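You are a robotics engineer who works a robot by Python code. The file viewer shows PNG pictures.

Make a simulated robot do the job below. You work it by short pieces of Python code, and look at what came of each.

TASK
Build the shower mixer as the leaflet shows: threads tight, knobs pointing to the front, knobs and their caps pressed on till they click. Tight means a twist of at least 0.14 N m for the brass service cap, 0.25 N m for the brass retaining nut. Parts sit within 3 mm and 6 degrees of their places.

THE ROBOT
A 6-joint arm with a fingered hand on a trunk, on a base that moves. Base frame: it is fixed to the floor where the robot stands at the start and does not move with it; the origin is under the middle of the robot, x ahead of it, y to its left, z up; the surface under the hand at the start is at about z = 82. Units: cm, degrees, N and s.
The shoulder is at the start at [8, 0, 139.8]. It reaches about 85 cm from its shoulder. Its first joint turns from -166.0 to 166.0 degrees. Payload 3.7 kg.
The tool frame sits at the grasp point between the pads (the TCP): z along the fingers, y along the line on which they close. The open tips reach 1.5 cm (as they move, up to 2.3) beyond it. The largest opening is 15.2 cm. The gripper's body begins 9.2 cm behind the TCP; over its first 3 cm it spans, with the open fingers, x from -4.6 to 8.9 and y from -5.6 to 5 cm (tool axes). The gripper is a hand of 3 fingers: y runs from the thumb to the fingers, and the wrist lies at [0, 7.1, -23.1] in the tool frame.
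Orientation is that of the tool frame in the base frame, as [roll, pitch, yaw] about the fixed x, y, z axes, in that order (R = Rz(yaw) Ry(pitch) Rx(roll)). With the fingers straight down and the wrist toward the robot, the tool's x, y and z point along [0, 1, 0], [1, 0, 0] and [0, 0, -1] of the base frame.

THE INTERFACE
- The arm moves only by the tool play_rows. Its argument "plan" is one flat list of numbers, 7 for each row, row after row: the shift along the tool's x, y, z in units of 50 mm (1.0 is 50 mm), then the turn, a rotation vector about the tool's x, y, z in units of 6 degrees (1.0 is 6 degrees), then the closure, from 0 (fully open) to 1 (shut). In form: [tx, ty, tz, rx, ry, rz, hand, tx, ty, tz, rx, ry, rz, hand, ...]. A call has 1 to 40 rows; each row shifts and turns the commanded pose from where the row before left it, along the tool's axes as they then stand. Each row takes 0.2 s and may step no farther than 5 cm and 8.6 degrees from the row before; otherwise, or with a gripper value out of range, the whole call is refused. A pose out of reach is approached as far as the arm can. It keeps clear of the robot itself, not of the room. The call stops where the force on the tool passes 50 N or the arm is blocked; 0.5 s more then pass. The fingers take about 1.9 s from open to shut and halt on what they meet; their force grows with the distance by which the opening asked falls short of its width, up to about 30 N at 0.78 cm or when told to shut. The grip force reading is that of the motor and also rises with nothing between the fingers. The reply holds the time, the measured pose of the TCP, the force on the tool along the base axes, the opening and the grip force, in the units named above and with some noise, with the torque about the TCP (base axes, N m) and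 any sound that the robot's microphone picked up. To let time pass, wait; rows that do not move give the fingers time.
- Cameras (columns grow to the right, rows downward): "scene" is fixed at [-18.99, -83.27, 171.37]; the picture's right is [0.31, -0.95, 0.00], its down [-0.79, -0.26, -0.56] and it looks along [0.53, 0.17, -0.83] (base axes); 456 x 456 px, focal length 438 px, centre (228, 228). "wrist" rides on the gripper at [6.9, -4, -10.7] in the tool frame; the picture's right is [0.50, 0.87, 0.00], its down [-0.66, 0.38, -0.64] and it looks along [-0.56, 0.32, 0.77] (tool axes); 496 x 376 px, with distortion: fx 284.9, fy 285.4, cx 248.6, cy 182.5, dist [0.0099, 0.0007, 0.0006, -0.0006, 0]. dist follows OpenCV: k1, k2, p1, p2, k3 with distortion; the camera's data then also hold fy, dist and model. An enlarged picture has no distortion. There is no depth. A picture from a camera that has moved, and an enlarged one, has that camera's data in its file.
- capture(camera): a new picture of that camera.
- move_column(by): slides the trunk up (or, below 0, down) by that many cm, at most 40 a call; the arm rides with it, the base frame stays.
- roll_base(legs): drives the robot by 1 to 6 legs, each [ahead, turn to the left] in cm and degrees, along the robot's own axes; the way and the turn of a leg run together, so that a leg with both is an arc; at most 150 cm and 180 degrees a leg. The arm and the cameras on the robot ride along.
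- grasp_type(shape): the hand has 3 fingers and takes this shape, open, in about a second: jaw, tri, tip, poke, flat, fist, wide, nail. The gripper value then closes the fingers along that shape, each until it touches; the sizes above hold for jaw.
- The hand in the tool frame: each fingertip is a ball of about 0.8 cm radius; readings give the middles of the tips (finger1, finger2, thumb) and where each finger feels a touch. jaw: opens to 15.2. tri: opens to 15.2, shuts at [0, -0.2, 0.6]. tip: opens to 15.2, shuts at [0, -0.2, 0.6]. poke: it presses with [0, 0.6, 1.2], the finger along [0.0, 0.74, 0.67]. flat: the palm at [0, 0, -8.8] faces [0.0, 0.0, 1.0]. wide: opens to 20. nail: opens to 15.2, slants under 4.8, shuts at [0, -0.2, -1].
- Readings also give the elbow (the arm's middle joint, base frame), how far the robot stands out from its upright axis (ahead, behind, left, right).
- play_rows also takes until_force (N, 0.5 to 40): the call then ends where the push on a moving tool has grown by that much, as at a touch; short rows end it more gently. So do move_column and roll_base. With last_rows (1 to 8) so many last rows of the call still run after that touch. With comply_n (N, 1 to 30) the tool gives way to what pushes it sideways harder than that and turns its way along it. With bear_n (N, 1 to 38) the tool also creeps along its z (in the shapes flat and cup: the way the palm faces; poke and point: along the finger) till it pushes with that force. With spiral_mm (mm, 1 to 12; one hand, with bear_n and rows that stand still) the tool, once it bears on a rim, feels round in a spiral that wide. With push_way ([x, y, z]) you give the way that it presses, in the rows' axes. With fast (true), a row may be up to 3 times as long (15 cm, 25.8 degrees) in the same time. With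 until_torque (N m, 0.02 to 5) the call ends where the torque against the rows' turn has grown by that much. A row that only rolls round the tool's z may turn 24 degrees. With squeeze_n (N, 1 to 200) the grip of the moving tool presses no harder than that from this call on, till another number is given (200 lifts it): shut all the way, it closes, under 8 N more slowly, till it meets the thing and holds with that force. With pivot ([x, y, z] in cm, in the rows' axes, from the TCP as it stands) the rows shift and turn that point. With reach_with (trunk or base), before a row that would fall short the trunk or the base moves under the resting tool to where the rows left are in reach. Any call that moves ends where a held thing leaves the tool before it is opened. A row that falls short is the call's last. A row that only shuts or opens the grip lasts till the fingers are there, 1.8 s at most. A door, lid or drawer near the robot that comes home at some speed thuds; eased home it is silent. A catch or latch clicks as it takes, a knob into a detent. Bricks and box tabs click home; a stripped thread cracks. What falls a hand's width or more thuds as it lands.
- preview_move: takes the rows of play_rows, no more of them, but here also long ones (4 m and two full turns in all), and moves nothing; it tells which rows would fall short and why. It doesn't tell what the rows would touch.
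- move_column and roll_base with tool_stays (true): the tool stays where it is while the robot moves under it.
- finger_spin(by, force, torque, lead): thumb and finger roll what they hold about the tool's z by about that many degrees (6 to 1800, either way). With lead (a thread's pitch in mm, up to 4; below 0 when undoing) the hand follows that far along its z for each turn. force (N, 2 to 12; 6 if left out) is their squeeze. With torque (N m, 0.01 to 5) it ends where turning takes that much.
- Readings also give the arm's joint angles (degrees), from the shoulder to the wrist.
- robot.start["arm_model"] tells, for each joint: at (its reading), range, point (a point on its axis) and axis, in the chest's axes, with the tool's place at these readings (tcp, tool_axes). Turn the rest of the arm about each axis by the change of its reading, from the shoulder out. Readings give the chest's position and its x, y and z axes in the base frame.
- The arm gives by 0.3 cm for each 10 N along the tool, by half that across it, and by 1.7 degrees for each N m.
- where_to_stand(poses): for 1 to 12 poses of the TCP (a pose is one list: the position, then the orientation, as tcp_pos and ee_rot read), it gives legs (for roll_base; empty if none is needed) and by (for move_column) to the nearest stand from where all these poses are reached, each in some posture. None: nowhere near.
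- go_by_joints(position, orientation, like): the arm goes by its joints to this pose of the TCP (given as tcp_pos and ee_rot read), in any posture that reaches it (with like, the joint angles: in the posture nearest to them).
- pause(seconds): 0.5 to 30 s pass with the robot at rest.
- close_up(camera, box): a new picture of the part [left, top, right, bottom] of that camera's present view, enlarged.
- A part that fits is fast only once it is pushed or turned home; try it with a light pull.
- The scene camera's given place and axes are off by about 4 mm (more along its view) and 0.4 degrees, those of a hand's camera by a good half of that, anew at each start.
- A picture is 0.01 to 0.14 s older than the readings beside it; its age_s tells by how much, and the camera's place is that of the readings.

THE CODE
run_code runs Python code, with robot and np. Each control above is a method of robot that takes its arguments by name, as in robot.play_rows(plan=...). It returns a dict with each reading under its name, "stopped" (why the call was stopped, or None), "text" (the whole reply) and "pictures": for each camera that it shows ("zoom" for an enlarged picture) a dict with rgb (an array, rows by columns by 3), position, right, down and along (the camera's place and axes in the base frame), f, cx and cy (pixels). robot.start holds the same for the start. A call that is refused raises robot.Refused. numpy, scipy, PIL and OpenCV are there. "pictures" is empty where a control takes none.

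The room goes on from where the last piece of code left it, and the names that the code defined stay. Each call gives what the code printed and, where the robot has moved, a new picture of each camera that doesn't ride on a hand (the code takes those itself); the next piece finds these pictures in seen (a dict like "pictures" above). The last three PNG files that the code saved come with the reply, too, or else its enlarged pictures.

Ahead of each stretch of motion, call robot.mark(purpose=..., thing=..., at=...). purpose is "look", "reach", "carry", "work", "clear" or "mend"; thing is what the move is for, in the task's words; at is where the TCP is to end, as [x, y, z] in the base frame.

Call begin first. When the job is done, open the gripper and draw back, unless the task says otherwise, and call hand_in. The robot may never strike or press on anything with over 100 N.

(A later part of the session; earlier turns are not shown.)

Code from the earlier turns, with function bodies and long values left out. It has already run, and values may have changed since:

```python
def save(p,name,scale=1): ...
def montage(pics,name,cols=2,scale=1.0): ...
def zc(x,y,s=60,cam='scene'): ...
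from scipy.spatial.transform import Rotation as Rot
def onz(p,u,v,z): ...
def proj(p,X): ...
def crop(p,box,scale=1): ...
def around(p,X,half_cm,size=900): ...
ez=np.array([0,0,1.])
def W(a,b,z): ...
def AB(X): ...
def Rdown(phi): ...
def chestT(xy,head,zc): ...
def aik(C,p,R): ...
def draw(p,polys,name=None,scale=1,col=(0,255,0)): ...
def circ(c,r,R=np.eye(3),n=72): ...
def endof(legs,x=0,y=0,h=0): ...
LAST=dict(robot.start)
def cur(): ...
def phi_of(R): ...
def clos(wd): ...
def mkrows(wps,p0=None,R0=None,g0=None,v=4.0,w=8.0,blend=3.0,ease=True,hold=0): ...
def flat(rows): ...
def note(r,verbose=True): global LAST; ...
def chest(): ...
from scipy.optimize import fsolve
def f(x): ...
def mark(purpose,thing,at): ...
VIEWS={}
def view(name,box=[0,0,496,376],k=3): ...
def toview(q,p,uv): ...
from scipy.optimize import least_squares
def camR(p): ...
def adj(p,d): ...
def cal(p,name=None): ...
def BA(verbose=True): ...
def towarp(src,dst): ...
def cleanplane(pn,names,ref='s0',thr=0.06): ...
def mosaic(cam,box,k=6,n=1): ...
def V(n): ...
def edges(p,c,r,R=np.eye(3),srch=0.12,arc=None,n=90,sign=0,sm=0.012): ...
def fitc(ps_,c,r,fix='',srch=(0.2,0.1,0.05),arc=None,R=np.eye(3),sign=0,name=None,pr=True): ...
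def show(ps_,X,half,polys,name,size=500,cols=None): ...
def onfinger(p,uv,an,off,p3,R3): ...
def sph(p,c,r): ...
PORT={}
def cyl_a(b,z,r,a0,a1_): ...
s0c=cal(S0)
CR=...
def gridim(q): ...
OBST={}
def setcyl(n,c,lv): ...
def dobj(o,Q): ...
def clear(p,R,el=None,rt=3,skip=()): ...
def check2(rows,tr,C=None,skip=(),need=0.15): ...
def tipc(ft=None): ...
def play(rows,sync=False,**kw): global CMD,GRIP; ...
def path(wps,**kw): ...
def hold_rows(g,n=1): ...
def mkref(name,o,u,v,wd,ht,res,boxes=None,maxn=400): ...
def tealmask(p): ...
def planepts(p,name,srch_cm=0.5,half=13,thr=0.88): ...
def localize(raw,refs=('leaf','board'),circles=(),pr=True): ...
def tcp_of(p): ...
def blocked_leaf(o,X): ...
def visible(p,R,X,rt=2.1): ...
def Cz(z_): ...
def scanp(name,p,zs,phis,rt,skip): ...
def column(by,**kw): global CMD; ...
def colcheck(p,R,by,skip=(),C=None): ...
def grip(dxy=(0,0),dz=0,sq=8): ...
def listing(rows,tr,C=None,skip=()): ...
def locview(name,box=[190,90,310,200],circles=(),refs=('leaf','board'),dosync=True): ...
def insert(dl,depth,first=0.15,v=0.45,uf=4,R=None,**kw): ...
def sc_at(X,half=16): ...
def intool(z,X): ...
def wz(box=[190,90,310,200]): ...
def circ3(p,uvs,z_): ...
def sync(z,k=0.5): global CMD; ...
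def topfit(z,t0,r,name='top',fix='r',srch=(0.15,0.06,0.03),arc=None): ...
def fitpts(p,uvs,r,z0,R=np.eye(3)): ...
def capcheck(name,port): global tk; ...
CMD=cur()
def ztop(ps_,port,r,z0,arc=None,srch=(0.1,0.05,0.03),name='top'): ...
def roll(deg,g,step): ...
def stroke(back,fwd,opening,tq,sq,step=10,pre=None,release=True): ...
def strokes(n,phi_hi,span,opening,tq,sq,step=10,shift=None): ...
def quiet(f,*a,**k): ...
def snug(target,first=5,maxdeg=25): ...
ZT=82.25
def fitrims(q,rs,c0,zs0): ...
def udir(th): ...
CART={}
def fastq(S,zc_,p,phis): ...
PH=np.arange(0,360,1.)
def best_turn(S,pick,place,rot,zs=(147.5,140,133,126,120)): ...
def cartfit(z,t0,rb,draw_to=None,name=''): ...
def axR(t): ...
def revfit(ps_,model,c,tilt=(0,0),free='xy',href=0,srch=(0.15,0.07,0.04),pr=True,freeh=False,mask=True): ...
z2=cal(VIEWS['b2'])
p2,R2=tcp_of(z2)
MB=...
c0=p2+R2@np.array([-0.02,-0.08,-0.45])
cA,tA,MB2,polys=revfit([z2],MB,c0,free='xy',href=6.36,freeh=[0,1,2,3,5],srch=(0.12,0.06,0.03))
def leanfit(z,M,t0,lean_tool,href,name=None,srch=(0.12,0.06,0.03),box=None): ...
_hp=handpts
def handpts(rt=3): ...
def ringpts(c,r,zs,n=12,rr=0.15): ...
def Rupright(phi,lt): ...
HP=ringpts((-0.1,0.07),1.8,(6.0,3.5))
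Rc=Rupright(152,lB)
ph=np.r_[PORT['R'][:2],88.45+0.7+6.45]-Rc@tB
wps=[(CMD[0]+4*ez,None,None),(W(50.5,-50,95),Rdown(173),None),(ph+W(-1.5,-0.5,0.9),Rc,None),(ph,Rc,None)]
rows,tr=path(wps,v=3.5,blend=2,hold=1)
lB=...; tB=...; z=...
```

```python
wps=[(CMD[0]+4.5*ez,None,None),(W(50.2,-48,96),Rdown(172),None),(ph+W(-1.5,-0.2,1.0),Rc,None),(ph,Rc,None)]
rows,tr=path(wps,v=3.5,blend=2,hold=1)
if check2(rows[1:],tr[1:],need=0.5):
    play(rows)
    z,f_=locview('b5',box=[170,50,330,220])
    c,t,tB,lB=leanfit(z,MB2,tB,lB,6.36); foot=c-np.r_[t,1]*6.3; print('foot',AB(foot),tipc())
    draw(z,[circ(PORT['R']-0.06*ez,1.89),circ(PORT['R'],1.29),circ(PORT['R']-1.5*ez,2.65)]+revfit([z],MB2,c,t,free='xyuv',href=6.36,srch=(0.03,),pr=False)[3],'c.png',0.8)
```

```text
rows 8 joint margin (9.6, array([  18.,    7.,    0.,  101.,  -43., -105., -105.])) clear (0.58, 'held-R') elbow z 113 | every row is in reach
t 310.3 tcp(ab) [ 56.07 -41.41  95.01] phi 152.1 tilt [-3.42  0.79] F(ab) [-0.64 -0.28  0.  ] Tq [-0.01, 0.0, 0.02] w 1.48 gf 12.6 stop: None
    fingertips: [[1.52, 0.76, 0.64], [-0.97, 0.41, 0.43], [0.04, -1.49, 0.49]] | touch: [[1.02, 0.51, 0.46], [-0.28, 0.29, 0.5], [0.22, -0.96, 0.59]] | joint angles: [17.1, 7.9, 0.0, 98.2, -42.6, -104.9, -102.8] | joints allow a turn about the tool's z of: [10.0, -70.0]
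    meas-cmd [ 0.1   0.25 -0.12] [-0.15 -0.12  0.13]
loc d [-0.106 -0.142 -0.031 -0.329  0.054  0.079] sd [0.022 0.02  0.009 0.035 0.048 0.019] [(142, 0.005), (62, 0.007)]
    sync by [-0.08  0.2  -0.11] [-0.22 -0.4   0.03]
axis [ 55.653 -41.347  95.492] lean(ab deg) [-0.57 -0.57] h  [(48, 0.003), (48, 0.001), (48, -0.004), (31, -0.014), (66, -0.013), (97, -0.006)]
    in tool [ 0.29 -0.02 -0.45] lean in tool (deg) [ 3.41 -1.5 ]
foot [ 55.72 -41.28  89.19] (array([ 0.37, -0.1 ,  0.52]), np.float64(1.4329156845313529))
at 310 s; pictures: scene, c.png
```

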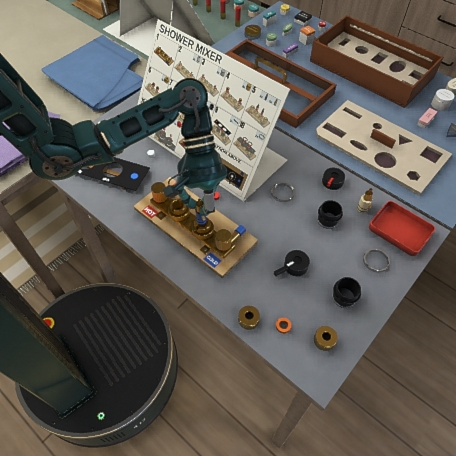

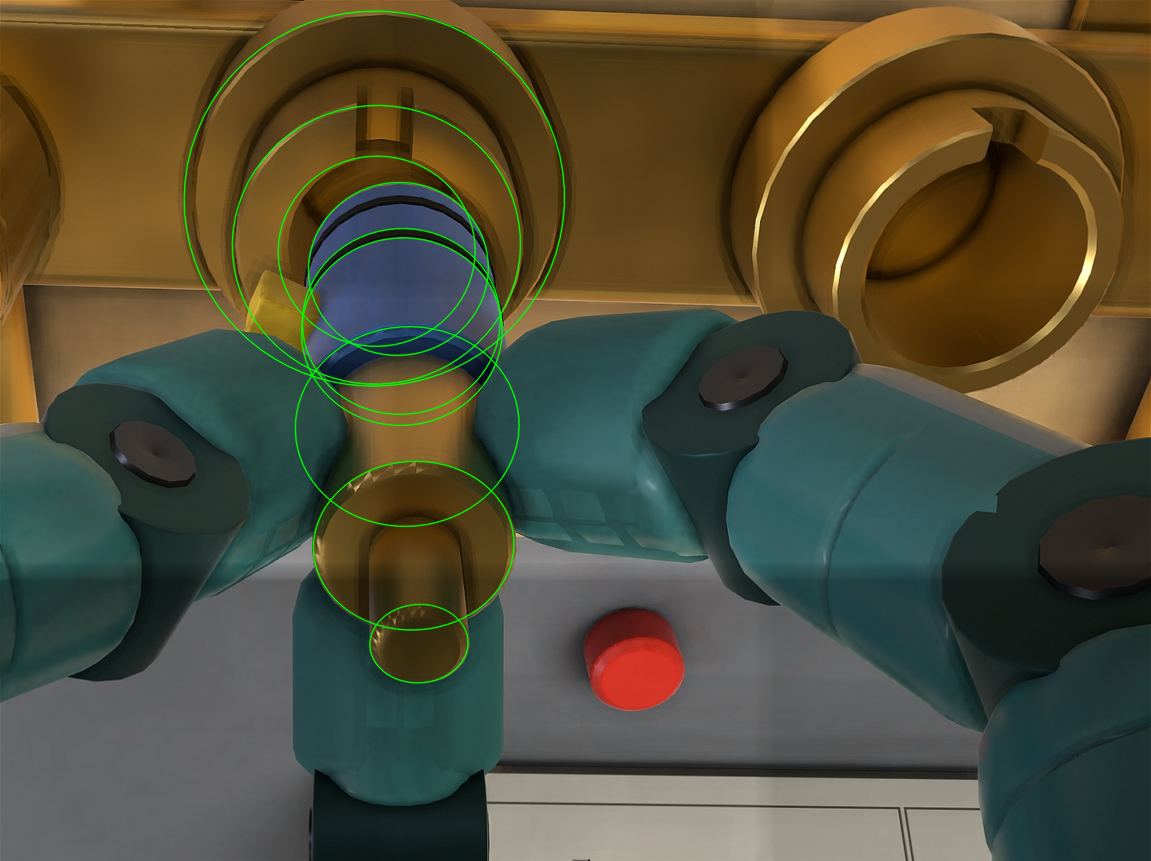

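```python
z1=adj(cal(VIEWS['b1']),localize(VIEWS['b1f']))
MB=[(0.1,1.15,[(-55,55)],-1),(1.8,1.17,[(-55,55)],-1),(1.55,1.17,[(-55,55)],1),(4.2,1.15,[(-35,35)],0),(6.36,0.9,[(65,140),(220,295)],0),(7.78,0.4,[(70,290)],0)]
cA,tA,MB1,polys=revfit([z1],MB,W(49.88,-56.49,ZT+6.36),free='',href=6.36,freeh=True,srch=(0.12,0.06,0.03))
print('b2'); cA,tA,_,_=revfit([z2],MB1,p2+R2@np.array([0.05,-0.12,-0.6]),free='xyz',href=6.36); print(intool(z2,cA))
p,R=tcp_of(z)
for zt in (-0.45,-0.6,-0.7):
    c,t,ti,lt=leanfit(z,MB1,[0.29+(-0.45-zt)*0.67,-0.02-(-0.45-zt)*0.39,zt],lB,6.36); print('   foot',AB(c-np.r_[t,1]*6.3),'axis at contact',ti[:2]-lt*(0.52-zt))
cr,_,_,_=revfit([z],[(-0.07,1.89,[(-80,-15),(15,80)],0),(-1.55,2.5,[(-80,80)],0)],PORT['R'],free='xy',freeh=[1],srch=(0.12,0.05,0.03))
cl_,rl_=fitc([z],PORT['L']-0.08*ez,1.455,fix='z',name='L inner',srch=(0.1,0.04)); cl_,rl_=fitc([z],PORT['L']-0.03*ez,1.88,fix='z',name='L outer',srch=(0.1,0.04))
zs=sc_at(PORT['R']+2*ez,20); draw(zs,[circ(PORT['R']-0.06*ez,1.89)],'a.png',1.6)
```

```text
loc d [-0.07  -0.157 -0.017 -0.196  0.066 -0.043] sd [0.027 0.035 0.046 0.067 0.045 0.034] [(114, 0.004), (10, 0.006)]
axis [ 49.88 -56.49  88.61] lean(ab deg) [0. 0.] h [-0.022  1.888  1.603  4.463  6.384  7.758] [(42, -0.0), (48, 0.0), (48, 0.0), (31, 0.0), (66, -0.002), (97, 0.001)]
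b2
axis [ 49.796 -56.364  88.684] lean(ab deg) [0. 0.] h  [(48, 0.001), (48, 0.001), (48, -0.0), (31, -0.017), (66, 0.007), (97, -0.004)]
[ 0.02 -0.11 -0.55]
axis [ 55.662 -41.336  95.491] lean(ab deg) [-0.   -0.39] h  [(48, 0.017), (48, 0.0), (48, -0.003), (25, -0.015), (66, -0.012), (97, -0.004)]
    in tool [ 0.29 -0.   -0.45] lean in tool (deg) [ 3.   -1.07]
   foot [ 55.66 -41.29  89.19] axis at contact [0.24 0.01]
axis [ 55.55  -41.354  95.647] lean(ab deg) [-0.73 -0.54] h  [(48, 0.002), (48, 0.002), (48, -0.003), (31, -0.01), (66, -0.001), (97, -0.003)]
    in tool [ 0.39 -0.08 -0.6 ] lean in tool (deg) [ 3.57 -1.54]
   foot [ 55.63 -41.29  89.35] axis at contact [ 0.32 -0.05]
axis [ 55.478 -41.362  95.751] lean(ab deg) [-1.13 -0.58] h  [(48, -0.002), (48, 0.006), (48, 0.0), (31, 0.003), (66, 0.008), (97, 0.001)]
    in tool [ 0.45 -0.12 -0.7 ] lean in tool (deg) [ 3.91 -1.77]
   foot [ 55.6  -41.3   89.45] axis at contact [ 0.37 -0.08]
axis [ 55.676 -41.511  88.45 ] lean(ab deg) [0. 0.] h [-0.07  -1.764] [(50, 0.001), (48, -0.004)]
L inner [ 55.682 -33.551  88.37 ] r 1.448 med 0.002 n 73
L outer [ 55.685 -33.522  88.42 ] r 1.847 med 0.005 n 60
at 310 s; pictures: a.png
```

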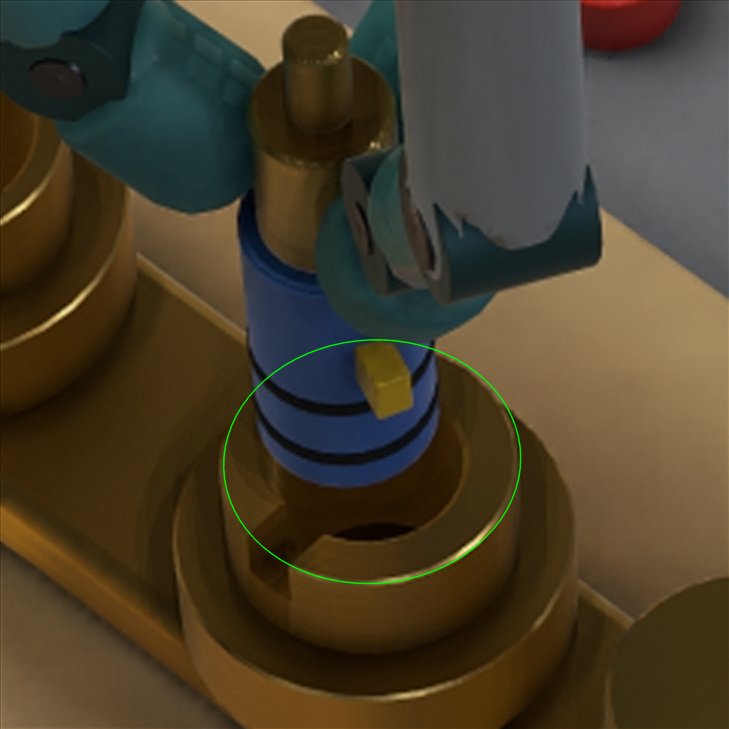

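```python
zs['cx']-=0.5; zs['cy']-=0.5
def sc_at(X,half=16):
    uv=proj(s0c,X)[0]; q=cal(zc(uv[0],uv[1],2*half)); q['cx']-=0.5; q['cy']-=0.5; return q
cr,_,_,_=revfit([z,zs],[(-0.07,1.86,[(-80,-15),(15,80)],0),(-1.7,2.5,[(-80,80)],0)],PORT['R'],free='xy',freeh=[0,1],srch=(0.1,0.05,0.03))
c,t,_,polys=revfit([z,zs],MB1,c,t,free='xyzuv',href=6.36,srch=(0.1,0.05,0.03)); foot=c-np.r_[t,1]*6.3; print('foot',AB(foot),intool(z,c))
show([z,zs],c-4*ez,5,polys+[circ(cr-0.07*ez,1.86)],'a.png',750)
```

```text
axis [ 55.662 -41.541  88.45 ] lean(ab deg) [0. 0.] h [ 0.021 -1.67 ] [(42, -0.002), (45, 0.004), (39, 0.001), (52, -0.001)]
axis [ 55.521 -41.357  95.687] lean(ab deg) [-0.89 -0.53] h  [(48, 0.001), (48, 0.004), (48, -0.002), (31, -0.004), (66, 0.003), (97, -0.002), (48, -0.002), (36, -0.003), (36, 0.004), (15, -0.009), (66, -0.0), (97, 0.0)]
foot [ 55.62 -41.3   89.39] [ 0.41 -0.09 -0.64]
at 310 s; pictures: a.png
```

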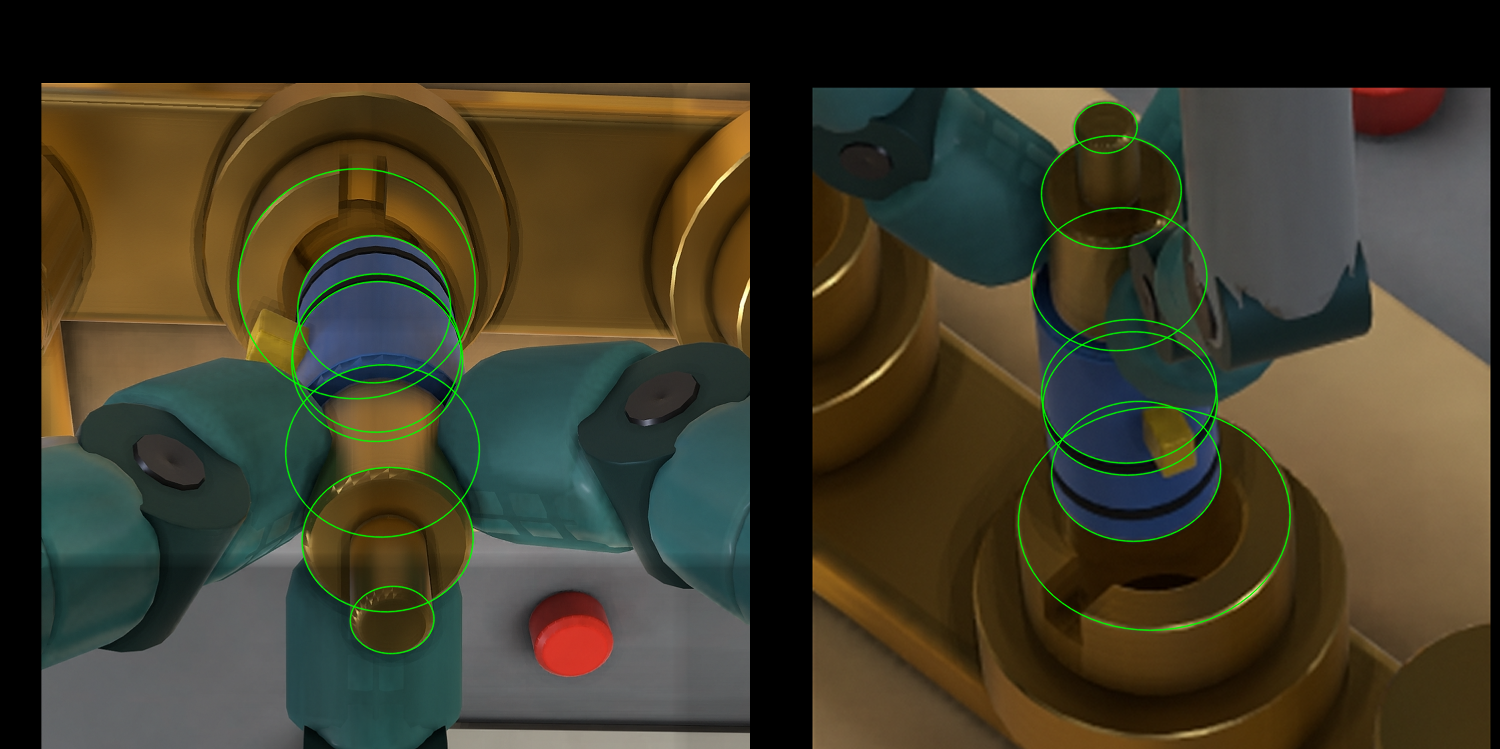

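```python
PORT['R']=W(55.68,-41.535,88.45); PORT['L']=W(55.69,-33.535,88.45)
def insert2(foot,t,target,depth,first=0.2,dphi=0,**kw):
    Q=Rot.from_euler('z',dphi,degrees=True).as_matrix()@axR(t).T; pn=np.r_[target[:2],foot[2]]+Q@(CMD[0]-foot)
    return insert(pn-CMD[0],depth,first=first,R=Q@CMD[1],**kw)
z_start=CMD[0][2]
insert2(foot,t,PORT['R'],3.35,first=0.3,v=0.4,uf=4); print('descent',z_start-cur()[0][2])
zs=sc_at(PORT['R']+2*ez,20); z=wz([170,50,330,220]); montage([z['rgb'],zs['rgb']],'c.png',2,1.5)
```

```text
shift [ 0.15 -0.18  0.  ] rows 1 8
t 312.6 tcp(ab) [ 56.19 -41.75  91.78] phi 151.9 tilt [-4.45  0.56] F(ab) [0.27 0.88 1.1 ] Tq [0.02, 0.01, -0.02] w 1.47 gf 11.7 stop: None
    fingertips: [[1.52, 0.76, 0.64], [-0.97, 0.41, 0.43], [0.04, -1.49, 0.49]] | touch: [[1.04, 0.49, 0.52], [-0.31, 0.35, 0.61], [0.19, -0.91, 0.58]] | joint angles: [16.8, 8.5, 0.0, 90.1, -42.4, -100.0, -98.1] | joints allow a turn about the tool's z of: [20.0, -70.0]
    meas-cmd [ 0.15 -0.1   0.1 ] [ 0.28  0.09 -0.04]
descent 3.2452853768500205
at 313 s; pictures: scene, c.png
```

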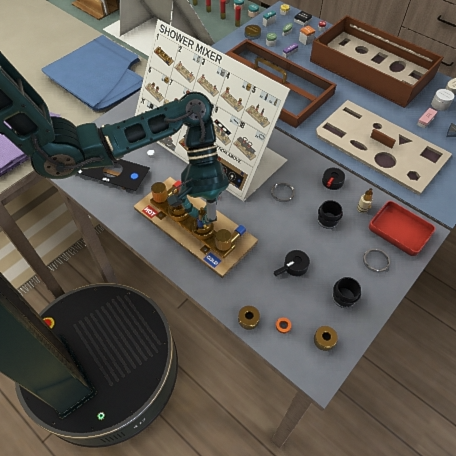

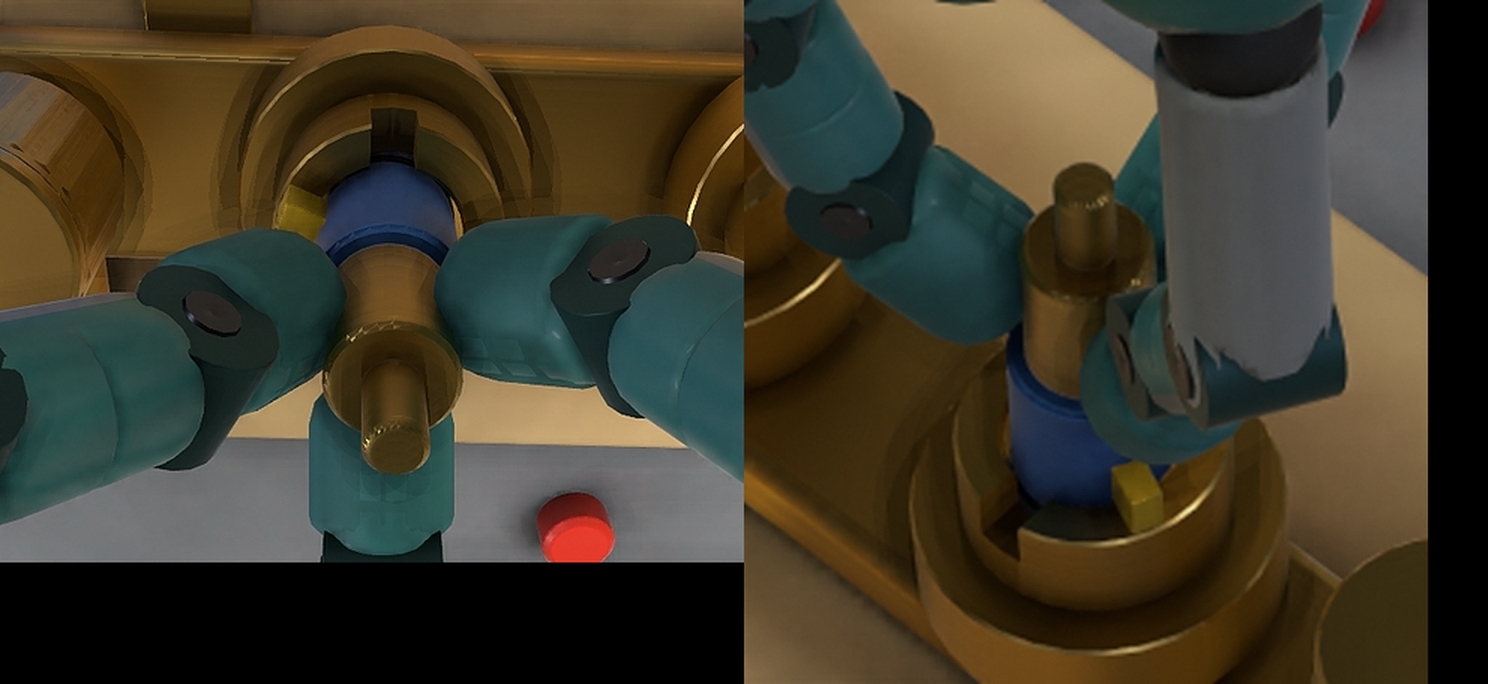

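```python
HP=None; HELD=None
mark('work','blue cartridge',np.r_[PORT['R'][:2],91.0])
g=clos(2.9); pr_=np.r_[PORT['R'][:2],CMD[0][2]]
r0,t0_=mkrows([(pr_,Rdown(164),g)],CMD[0],CMD[1],g,ease=False,w=8.4)
rows=np.vstack([hold_rows(g),r0,roll(-48,g,16)]); print(robot.preview_move(plan=flat(rows))['text'].split('\n')[0],[clear(pr_,Rdown(ph_),None,2.3,('R',)) for ph_ in (150,180,212)])
play(rows)
z,f_=locview('b6',box=[170,50,330,220]); zs=sc_at(PORT['R']+2*ez,20)
MT=[m for m in MB1[3:]]
c,t,_,polys=revfit([z,zs],MT,np.r_[PORT['R'][:2],92.35],free='xyz',href=6.36); print(intool(z,c))
Qs=[around(q,PORT['R']+1.5*ez,3.5,800) for q in (z,zs)]; montage([draw(q,polys)[:800,:800] for q in Qs],'a.png')
```

```text
every row is in reach [(2.25, 'thtip-coldvalve'), (1.83, 'thtip-coldvalve'), (2.31, 'thtip-coldvalve')]
t 315.0 tcp(ab) [ 56.02 -41.74  91.68] phi 212.1 tilt [-0.37 -0.35] F(ab) [-0.08  0.18 -1.2 ] Tq [0.01, 0.0, 0.01] w 2.9 gf 0.1 stop: None
    fingertips: [[1.97, 1.12, 0.52], [-1.86, 1.11, 0.6], [-0.01, -2.32, 0.55]] | joint angles: [25.5, -4.7, 0.0, 105.8, -15.9, -64.0, -156.0] | joints allow a turn about the tool's z of: [90.0, -10.0]
    meas-cmd [ 0.34 -0.21  0.  ] [-0.17  0.48  0.1 ]
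loc d [-0.01  -0.211  0.066 -0.074 -0.008 -0.107] sd [0.037 0.02  0.015 0.037 0.064 0.022] [(108, 0.003), (36, 0.003)]
    sync by [ 0.19 -0.28 -0.05] [-0.26  0.17  0.08]
axis [ 55.877 -41.27   92.067] lean(ab deg) [0. 0.] h  [(30, -0.018), (47, -0.006), (44, -0.014), (29, -0.001), (49, -0.007), (59, -0.007)]
[-0.29  0.45 -0.44]
at 315 s; pictures: scene, a.png
```

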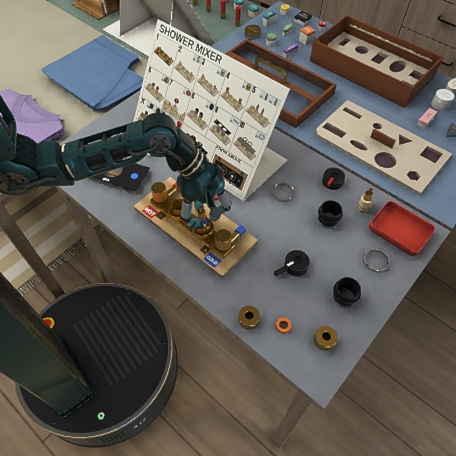

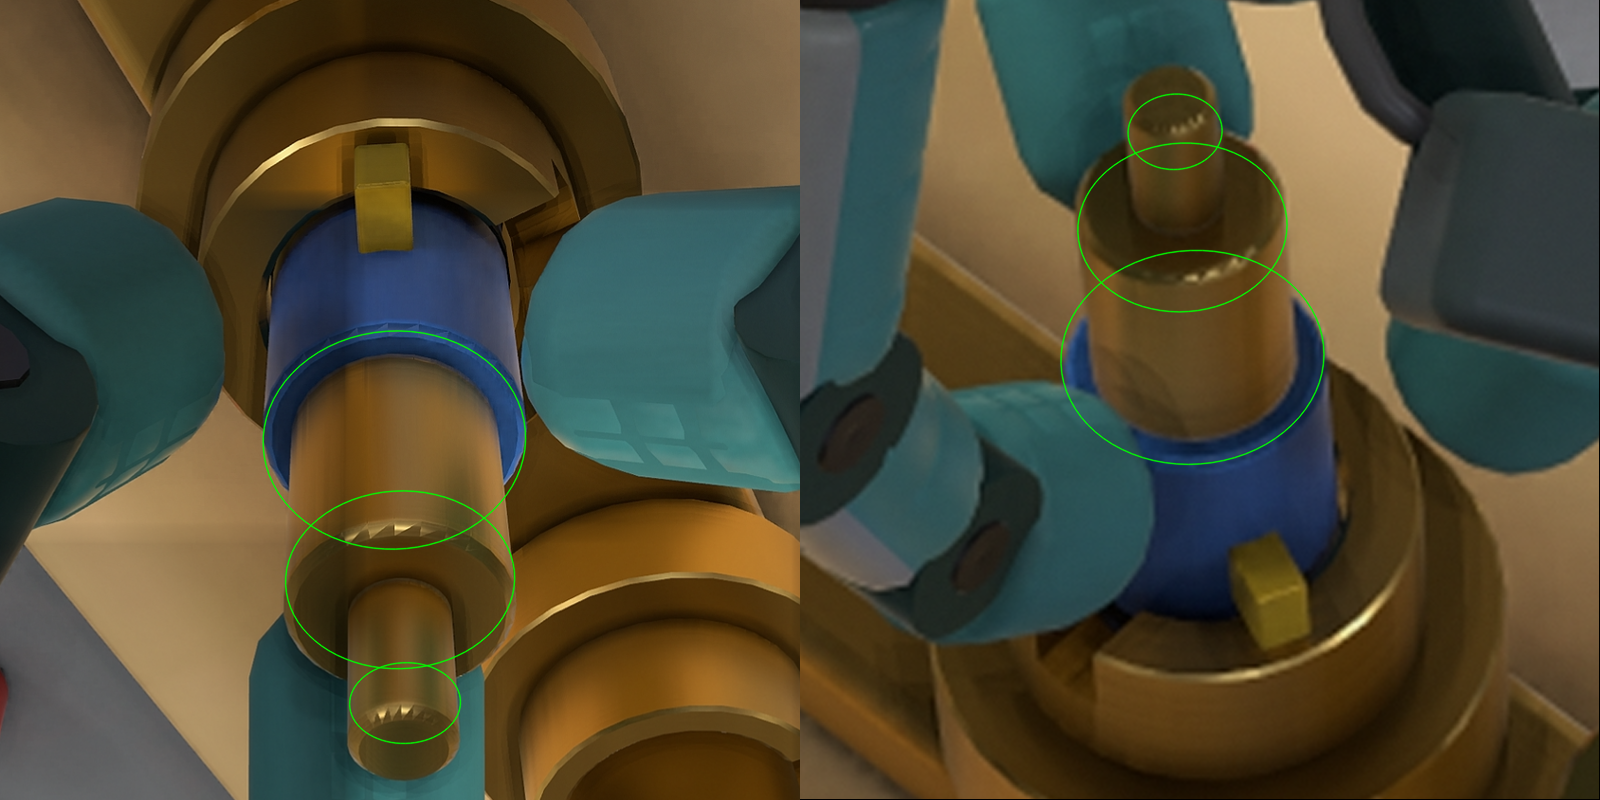

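```python
pr_=np.r_[PORT['R'][:2],91.8]+W(0.0,0.08,0)
r0,_=path([(pr_,Rdown(212),None)],ease=False)
play(np.vstack([r0,hold_rows(1.0,2),[[0,0,-0.06/5,0,0,0,1.0]],roll(63,1.0,9),hold_rows(1.0)]),squeeze_n=9,until_torque=0.12); print(tipc())
z,f_=locview('b7',box=[190,70,310,200]); zs=sc_at(PORT['R']+2*ez,20)
Qs=[around(q,PORT['R']+W(-1,0,0.5),2.2,800) for q in (z,zs)]; montage([q['rgb'][:800,:800] for q in Qs],'a.png')
```

```text
t 318.0 tcp(ab) [ 55.83 -41.31  91.81] phi 148.7 tilt [0.14 0.03] F(ab) [ 0.96 -1.22 -0.1 ] Tq [0.0, -0.03, -0.01] w 1.47 gf 7.1 stop: None
    fingertips: [[1.21, 0.74, 0.56], [-1.26, 0.74, 0.62], [-0.03, -1.66, 0.56]] | touch: [[0.88, 0.35, 0.62], [-0.68, 0.4, 0.6], [-0.08, -0.96, 0.57]] | joint angles: [17.8, 5.0, 0.0, 95.4, -40.5, -99.6, -94.4] | joints allow a turn about the tool's z of: [20.0, -70.0]
    meas-cmd [ 0.15  0.14 -0.05] [-0.02 -0.14 -0.3 ]
(array([-0.03, -0.14,  0.58]), np.float64(1.5177582358531283))
loc d [ 0.022 -0.121 -0.03  -0.312 -0.013  0.047] sd [0.036 0.025 0.012 0.048 0.082 0.028] [(102, 0.004), (36, 0.004)]
    sync by [-0.08  0.15 -0.05] [-0.19 -0.46 -0.19]
at 318 s; pictures: scene, a.png
```

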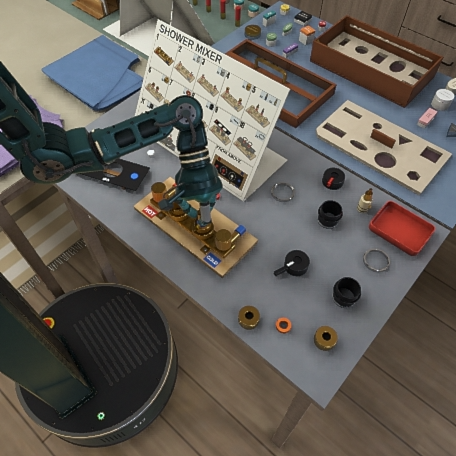

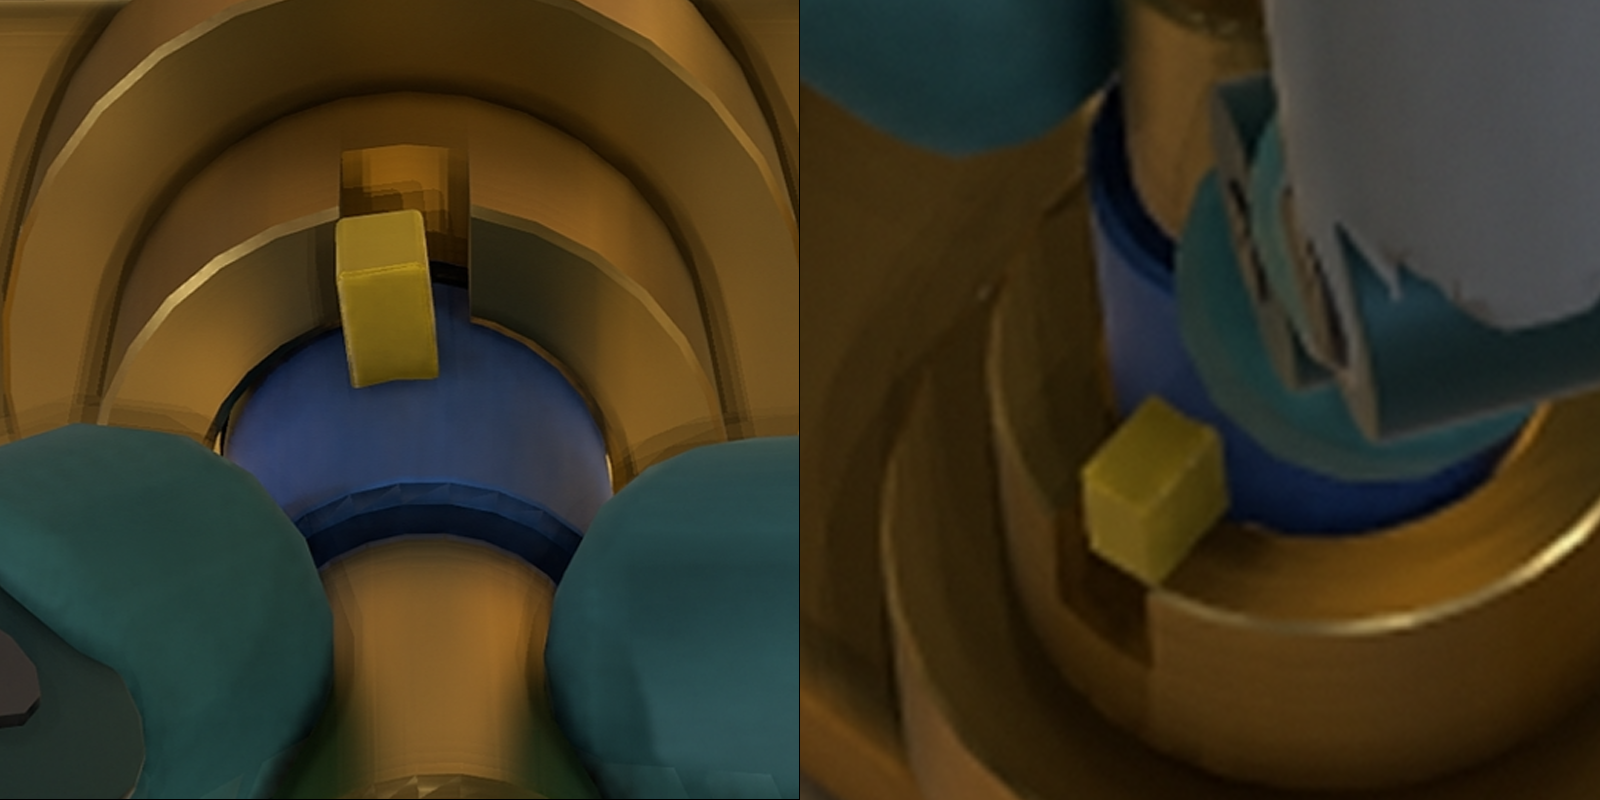

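```python
z_start=CMD[0][2]
insert(W(0.03,-0.14,0),1.05,first=0.0,v=0.25,uf=4,R=Rdown(phi_of(CMD[1])-4.6)); print('descent',z_start-cur()[0][2])
z=wz([190,70,310,200]); zs=sc_at(PORT['R']+2*ez,20)
Qs=[around(q,PORT['R']+W(-1,0,0.5),2.6,600) for q in (z,zs)]; montage([q['rgb'][:600,:600] for q in Qs],'a.png')
```

```text
shift [ 0.03 -0.14  0.  ] rows 2 5
t 320.2 tcp(ab) [ 55.83 -41.49  91.01] phi 144.5 tilt [-0.28 -0.05] F(ab) [ 1.79 -0.1   2.  ] Tq [-0.02, -0.02, -0.02] w 1.44 gf 8.2 stop: stopped in row 7: the force on the tool changed by as much as was asked; the commanded pose now lies on the row's line, as far along as the tool got
    fingertips: [[1.2, 0.68, 0.55], [-1.26, 0.74, 0.62], [-0.03, -1.66, 0.56]] | touch: [[0.87, 0.4, 0.61], [-0.72, 0.42, 0.64], [-0.01, -0.98, 0.57]] | joint angles: [17.9, 6.4, 0.0, 91.9, -40.7, -101.1, -90.0] | joints allow a turn about the tool's z of: [20.0, -80.0] | stopped in row 7: the force on the tool changed by as much as was asked; the commanded pose now lies on the row's line, as far along as the tool got
    meas-cmd [ 0.2  -0.04  0.25] [0.07 0.27 0.2 ]
descent 0.8035389417602943
at 320 s; pictures: scene, a.png
```

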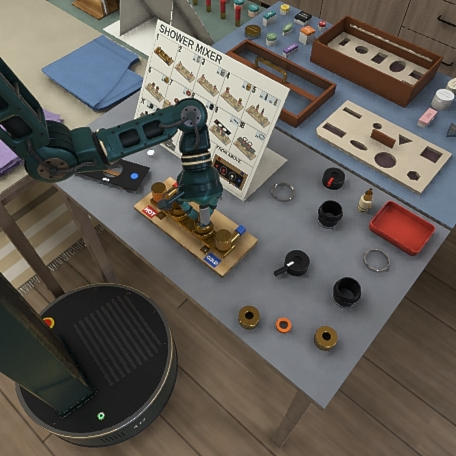

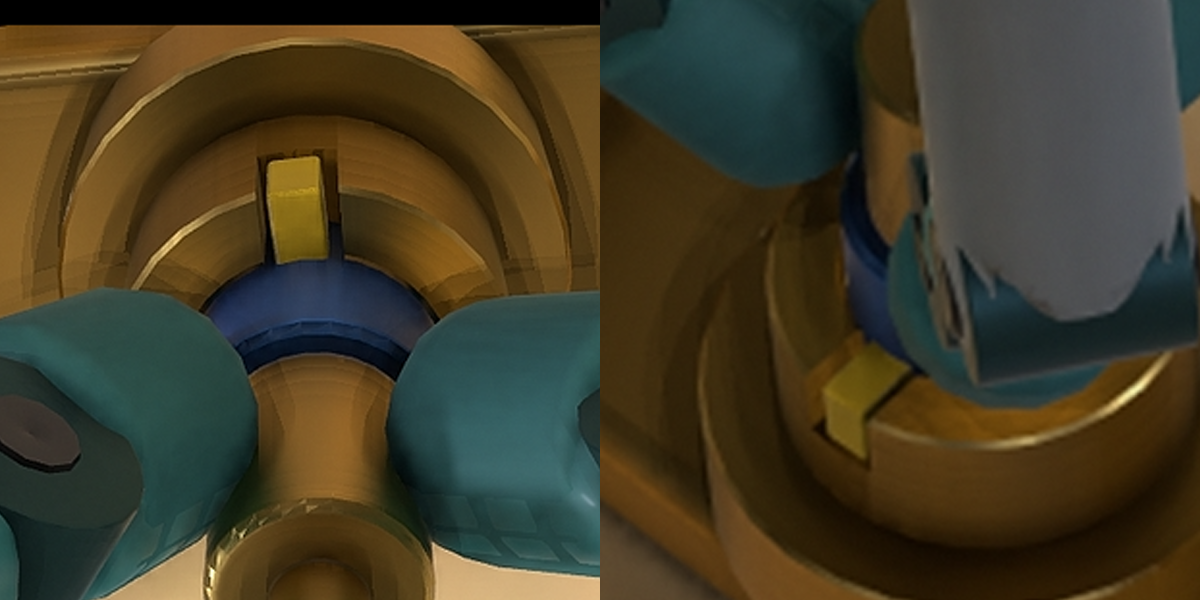

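```python
mark('clear','blue cartridge',CMD[0]+5*ez)
quiet(play,hold_rows(clos(2.9))); HELD=None
setcyl('blue',np.r_[PORT['R'][:2],85.2],[(4.4,1.15),(6.45,0.9),(7.8,0.4)])
z,f_=locview('b8',box=[170,50,330,220]); zs=sc_at(PORT['R']+2*ez,20)
c,t,_,polys=revfit([z,zs],MT,np.r_[PORT['R'][:2],91.56],free='xyz',href=6.36,srch=(0.2,0.1,0.04))
show([z,zs],PORT['R']+1.5*ez,3.5,polys,'a.png',500)
def ang(q,a,b,z_): d=AB(onz(q,*b,z_)-onz(q,*a,z_)); return np.degrees(np.arctan2(d[1],d[0]))%360
aR=ang(CR['knobR'],(230,262),(183,324),84.9); aW=ang(CR['knobW'],(208,246),(144,280),85); print('pointers',aR,aW)
ZS=(147.8,140,133,126,120)
def task(S,pick,places,rot=None,phis=PH):
    mp=np.full(len(phis),-99.); zb=np.zeros(len(phis))
    for zc_ in ZS:
        m,j,_=fastq(S,zc_,pick,phis); m=np.where(j<0,m,-99); m=np.minimum(m,15); k=m>mp+0.01; mp[k]=m[k]; zb[k]=zc_
    ml=np.full(len(phis),99.)
    for p in places:
        m,j,_=fastq(S,147.8,p,phis+(rot or 0)); ml=np.minimum(ml,np.where(j<0,m,-99))
    if rot is None: return min(mp.max(),ml.max())
    return np.minimum(mp,ml).max()
def rng(S,p): m,j,_=fastq(S,147.8,p,PH); return ((m>4)&(j<0)).sum()
Lp=lambda z_:(55.7,-33.5,z_); Rp_=lambda z_:(55.7,-41.5,z_)
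print('   S      cream knobR knobW plate ring2 nut1 orange white | strokeL strokeR creamrange')
for a in (24,27,30,33):
    for b in (-42,-46,-50,-54):
        S=(a,b)
        print(S,np.round([task(S,(88.8,-66.1,88.2),[Lp(95.5)]),task(S,(91.3,-55.4,84.6),[Lp(97),Lp(94)],180-aR),task(S,(64.1,-63.2,84.6),[Rp_(97),Rp_(94)],180-aW),task(S,(51.7,-6.4,84.5),[(54.1,-37.5,95.5),(54.1,-37.5,91)],-20.5,np.array([290.5])),task(S,(77.7,-76.6,83.5),[Rp_(95)]),task(S,(46.5,-63.4,85),[Rp_(96.5)]),task(S,(50.2,-69.9,83.7),[Lp(95)]),task(S,(66.1,-12,83.7),[Rp_(97)])]),rng(S,Lp(90)),rng(S,Rp_(90)))
```

```text
t 321.4 [ 55.66 -41.31  91.02] phi 144.5 F [-0.61  0.39  0.6 ] Tq [0.0, 0.01, 0.01] gf 0.1 tipc [-0.07 -0.06] None []
loc d [-0.056 -0.078  0.022 -0.301  0.01   0.18 ] sd [0.039 0.035 0.015 0.074 0.089 0.031] [(88, 0.004), (34, 0.003)]
    sync by [-0.28  0.18  0.04] [-0.07 -0.22 -0.13]
axis [ 55.677 -41.463  91.651] lean(ab deg) [0. 0.] h  [(31, -0.026), (66, 0.001), (97, -0.003), (17, -0.004), (33, -0.001), (91, -0.001)]
pointers 185.6675585831279 161.32584423949854
   S      cream knobR knobW plate ring2 nut1 orange white | strokeL strokeR creamrange
(24, -42) [-99. -99.  15.   3.  15.  15.  15.  15.] 100 99
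(24, -46) [-99. -99.  15.  12.  15.  15.  15.  15.] 101 99
(24, -50) [  1. -99.  15.  15.  15.  15.  15.  15.] 104 100
(24, -54) [ 10. -99.  15.  15.  15.  15.  15.  15.] 108 101
(27, -42) [ 6.  6. 15.  5. 15. 15. 15. 15.] 96 95
(27, -46) [15. 12. 15. 15. 15. 15. 15. 15.] 97 96
(27, -50) [15. 15. 15. 15. 15. 15. 15. 15.] 99 96
(27, -54) [15. 15. 15. 15. 15. 15. 15. 15.] 103 97
(30, -42) [15. 15. 15.  7. 15. 15. 15. 15.] 94 93
(30, -46) [15. 15. 15. 15. 15. 15. 15. 15.] 95 93
(30, -50) [15. 15. 15. 15. 15. 15. 15. 15.] 96 94
(30, -54) [15. 15. 15. 15. 15. 15. 15. 15.] 99 95
(33, -42) [15. 15. 15. 11. 15. 15. 15. 15.] 92 92
(33, -46) [15. 15. 15. 15. 15. 15. 15. 15.] 93 92
(33, -50) [15. 15. 15. 15. 15. 15. 15. 15.] 95 92
(33, -54) [15. 15. 15. 15. 15. 15. 15. 15.] 97 93
at 321 s; pictures: scene, a.png
```

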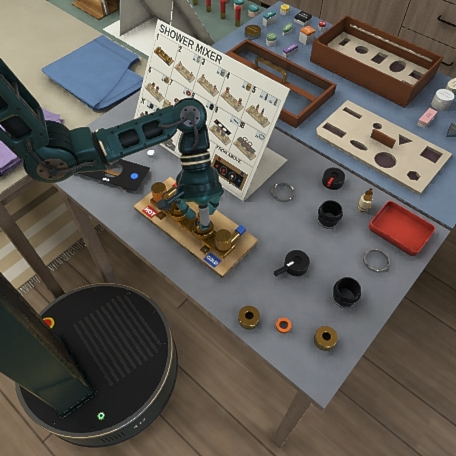

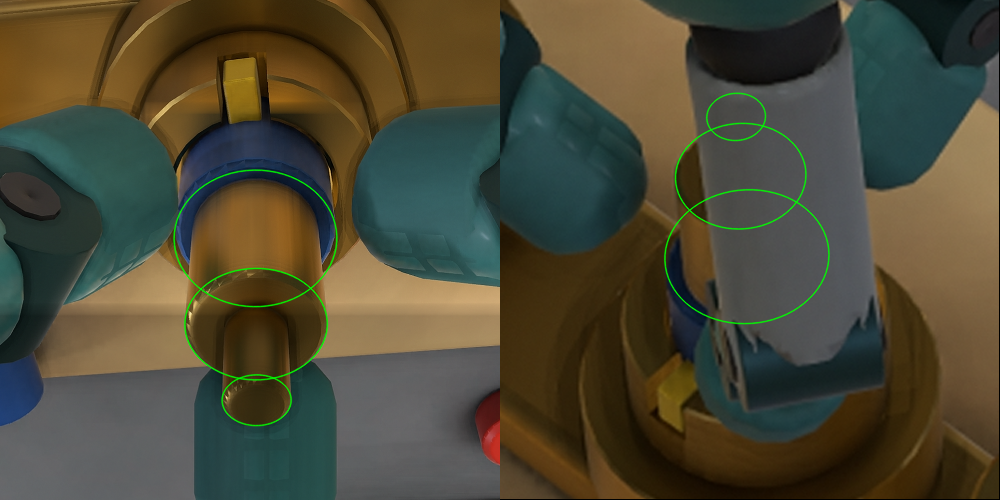

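```python
x0_,y0_,h0_=LAST['robot x, y, heading']; hend=-23.5-38
goal=W(30.2,-47.5,0)-8*np.array([np.cos(np.radians(hend)),np.sin(np.radians(hend)),0])
def f(x):
    e=endof([[0,x[0]],[x[1],0],[12,hend-h0_-x[0]]],x0_,y0_,h0_); return [e[0]-goal[0],e[1]-goal[1]]
x=fsolve(f,[-85,12]); legs=[[0,round(float(x[0]),1)],[round(float(x[1]),1),0],[12,round(float(hend-h0_-x[0]),1)]]; print(legs,AB(goal))
P2=W(66,-52,99); R2_=Rdown(205)
for k in np.linspace(0,3,10):
    lg=[[l[0]*np.clip(k-i,0,1),l[1]*np.clip(k-i,0,1)] for i,l in enumerate(legs)]
    e=endof(lg,x0_,y0_,h0_); q,m,el=aik(chestT(e[:2],e[2],147.4),P2,R2_); print(AB([e[0],e[1],0])[:2],round(e[2]+23.5),None if q is None else q.round(),round(m,1))
rows,tr=path([(CMD[0]+4.8*ez,None,None),(P2,R2_,None)],v=4.5,blend=3)
mark('reach','cream cartridge',CART['cream']['c']+5.9*ez)
if check2(rows,tr,skip=('blue',),need=0.5):
    play(rows)
    note(robot.roll_base(legs=legs,tool_stays=True)); CMD=cur(); print(LAST['robot x, y, heading'],AB(chest()[:3,3]+8*chest()[:3,0]))
    full=view('m1',k=3); d=localize(full,refs=('leaf',)); f_=adj(cal(full),d); sync(f_); save(f_,'a.png',0.6)
```

```text
[[0, -90.5], [13.9, 0], [12, 63.0]] [ 23.9  -42.57   0.  ]
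[ 22.56 -18.26] -10 [  28.   21.    0.   88.  -18.  -73. -154.] 18.3
[ 22.56 -18.26] -41 [  -8.   20.    0.   89.  -21.  -75. -149.] 23.3
[ 22.56 -18.26] -71 [ -43.   23.    0.   85.  -24.  -75. -143.] 28.7
[ 22.56 -18.26] -101 [ -76.   30.    0.   73.  -26.  -72. -139.] 33.2
[ 21.68 -22.81] -101 [ -82.   28.    0.   76.  -28.  -76. -134.] 37.7
[ 20.79 -27.35] -101 [ -88.   27.    0.   78.  -31.  -79. -130.] 35.8
[ 19.91 -31.9 ] -101 [ -94.   27.    0.   78.  -33.  -82. -125.] 32.8
[ 19.87 -35.88] -80 [ -77.   22.    0.   87.  -35.  -88. -123.] 27.0
[ 21.27 -39.61] -59 [ -60.   15.    0.   98.  -36.  -93. -122.] 21.9
[ 23.9  -42.58] -38 [ -41.    7.    0.  108.  -37.  -97. -122.] 18.4
  rows 11 joint margin (7.2, array([  18.,    7.,    0.,  101.,  -42., -108.,  -97.])) clear (2.5, 'f2tip-R') elbow z 114 | every row is in reach
t 324.1 tcp(ab) [ 66.16 -52.07  98.91] phi 205.0 tilt [-0.44  0.24] F(ab) [0.8  0.67 0.3 ] Tq [0.03, 0.0, -0.03] w 2.97 gf 0.0 stop: None
    fingertips: [[1.99, 1.14, 0.63], [-2.01, 1.15, 0.57], [-0.01, -2.35, 0.58]] | joint angles: [27.7, 22.3, 0.0, 86.1, -17.7, -72.8, -153.6] | joints allow a turn about the tool's z of: [130.0, -10.0]
    meas-cmd [ 0.16 -0.07 -0.09] [ 0.39  0.31 -0.  ]
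t 349.4 tcp(ab) [ 66.44 -51.61  98.93] phi 205.9 tilt [-0.22  0.23] F(ab) [0.18 0.08 0.1 ] Tq [0.02, 0.0, -0.04] w 2.97 gf 0.1 stop: None
    fingertips: [[1.99, 1.14, 0.63], [-2.01, 1.15, 0.57], [-0.01, -2.35, 0.58]] | joint angles: [-40.9, 7.8, 0.0, 107.4, -36.4, -96.3, -122.7]
[4.93, -48.35, -60.6] [ 30.18 -47.27 147.24]
loc d [ 0.06  -0.195  0.113 -0.135  0.046 -0.102] sd [0.011 0.014 0.017 0.022 0.021 0.019] [(414, 0.003)]
    sync by [-0.09 -0.06 -0.02] [ 0.12 -0.13  0.02]
at 349 s; pictures: scene, a.png
```

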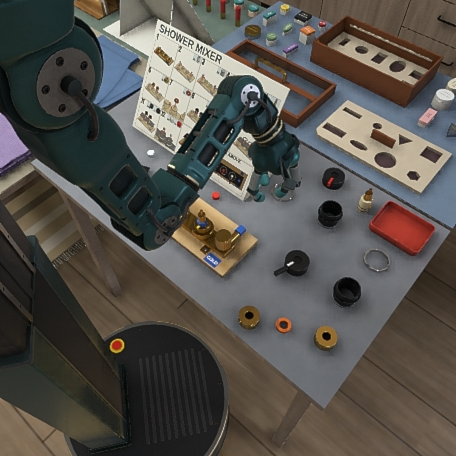

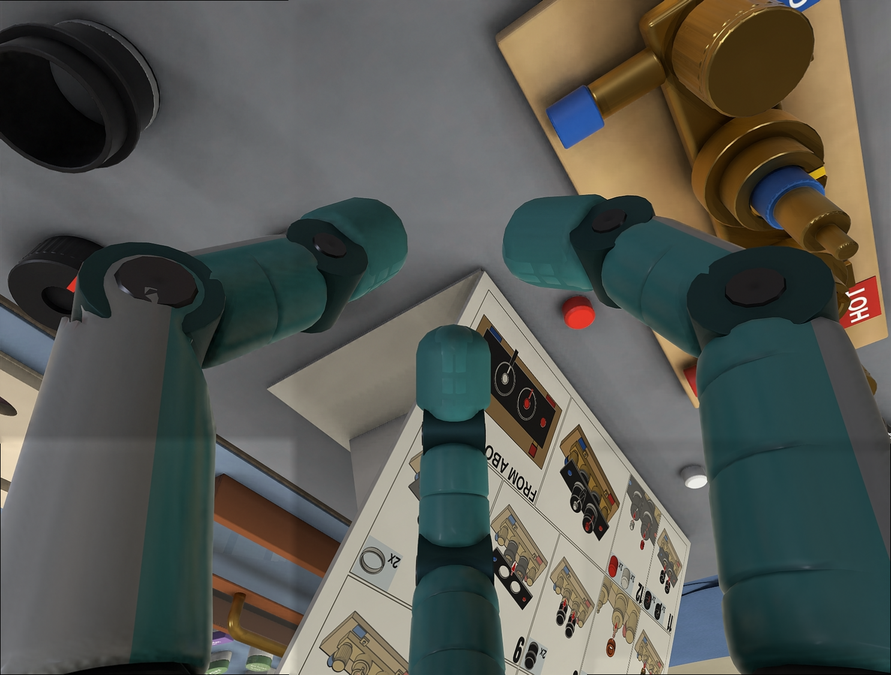

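```python
cC=CART['cream']['c']; pg=cC+6.05*ez
scanp('cream',pg,(138,134,130),(215,225,235),2.3,('cream',))
for z_ in (95.3,91.9): print(z_,[(phi,round(aik(chest(),np.r_[PORT['L'][:2],z_],Rdown(phi))[1])) for phi in range(170,290,10)])
R=Rdown(230); pp=np.r_[cC[:2],104.5]
rows,tr=path([(pp,R,clos(2.9))],v=4.6); check2(rows,tr); colcheck(pp,R,-12.7)
```

```text
cream 138  | 215: far -1.4 | 225: far -0.7 | 235: far -0.2
cream 134  | 215: m22 q4=24 ez119 2.1 thtip-tray | 225: m31 q4=34 ez116 2.2 thtip-tray | 235: m17 q4=38 ez115 2.3 thtip-tray
cream 130  | 215: m38 q4=40 ez113 2.1 thtip-tray | 225: m26 q4=45 ez112 2.2 thtip-tray | 235: m14 q4=49 ez111 2.3 thtip-tray
95.3 [(170, -18), (180, -13), (190, -8), (200, -3), (210, 3), (220, 9), (230, 15), (240, 21), (250, 27), (260, 28), (270, 27), (280, 16)]
91.9 [(170, -12), (180, -8), (190, -3), (200, 3), (210, 8), (220, 14), (230, 21), (240, 27), (250, 34), (260, 35), (270, 31), (280, 18)]
  rows 8 joint margin (20.0, array([ -39.,    9.,    0.,  106.,  -35.,  -95., -125.])) clear (9.99, 'f2-leaflet') elbow z 114 | every row is in reach
  column (1.49, 'f2tip-cream')
at 349 s; pictures: scene
```

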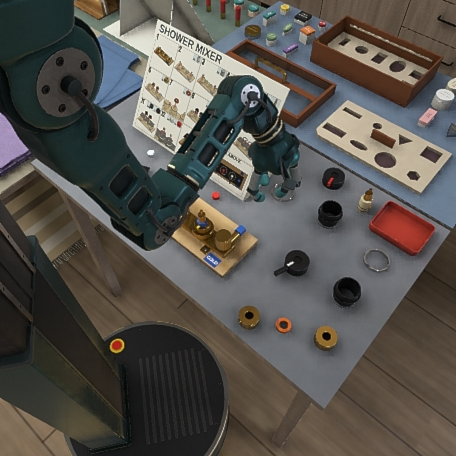

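```python
import inspect
print(AB(cur()[0]), chest())
```

```text
[ 66.44 -51.61  98.93] [[  0.49   0.87   0.     4.93]
 [ -0.87   0.49  -0.   -48.4 ]
 [ -0.    -0.     1.   147.24]
 [  0.     0.     0.     1.  ]]
at 349 s; pictures: none, as the robot has not moved
```

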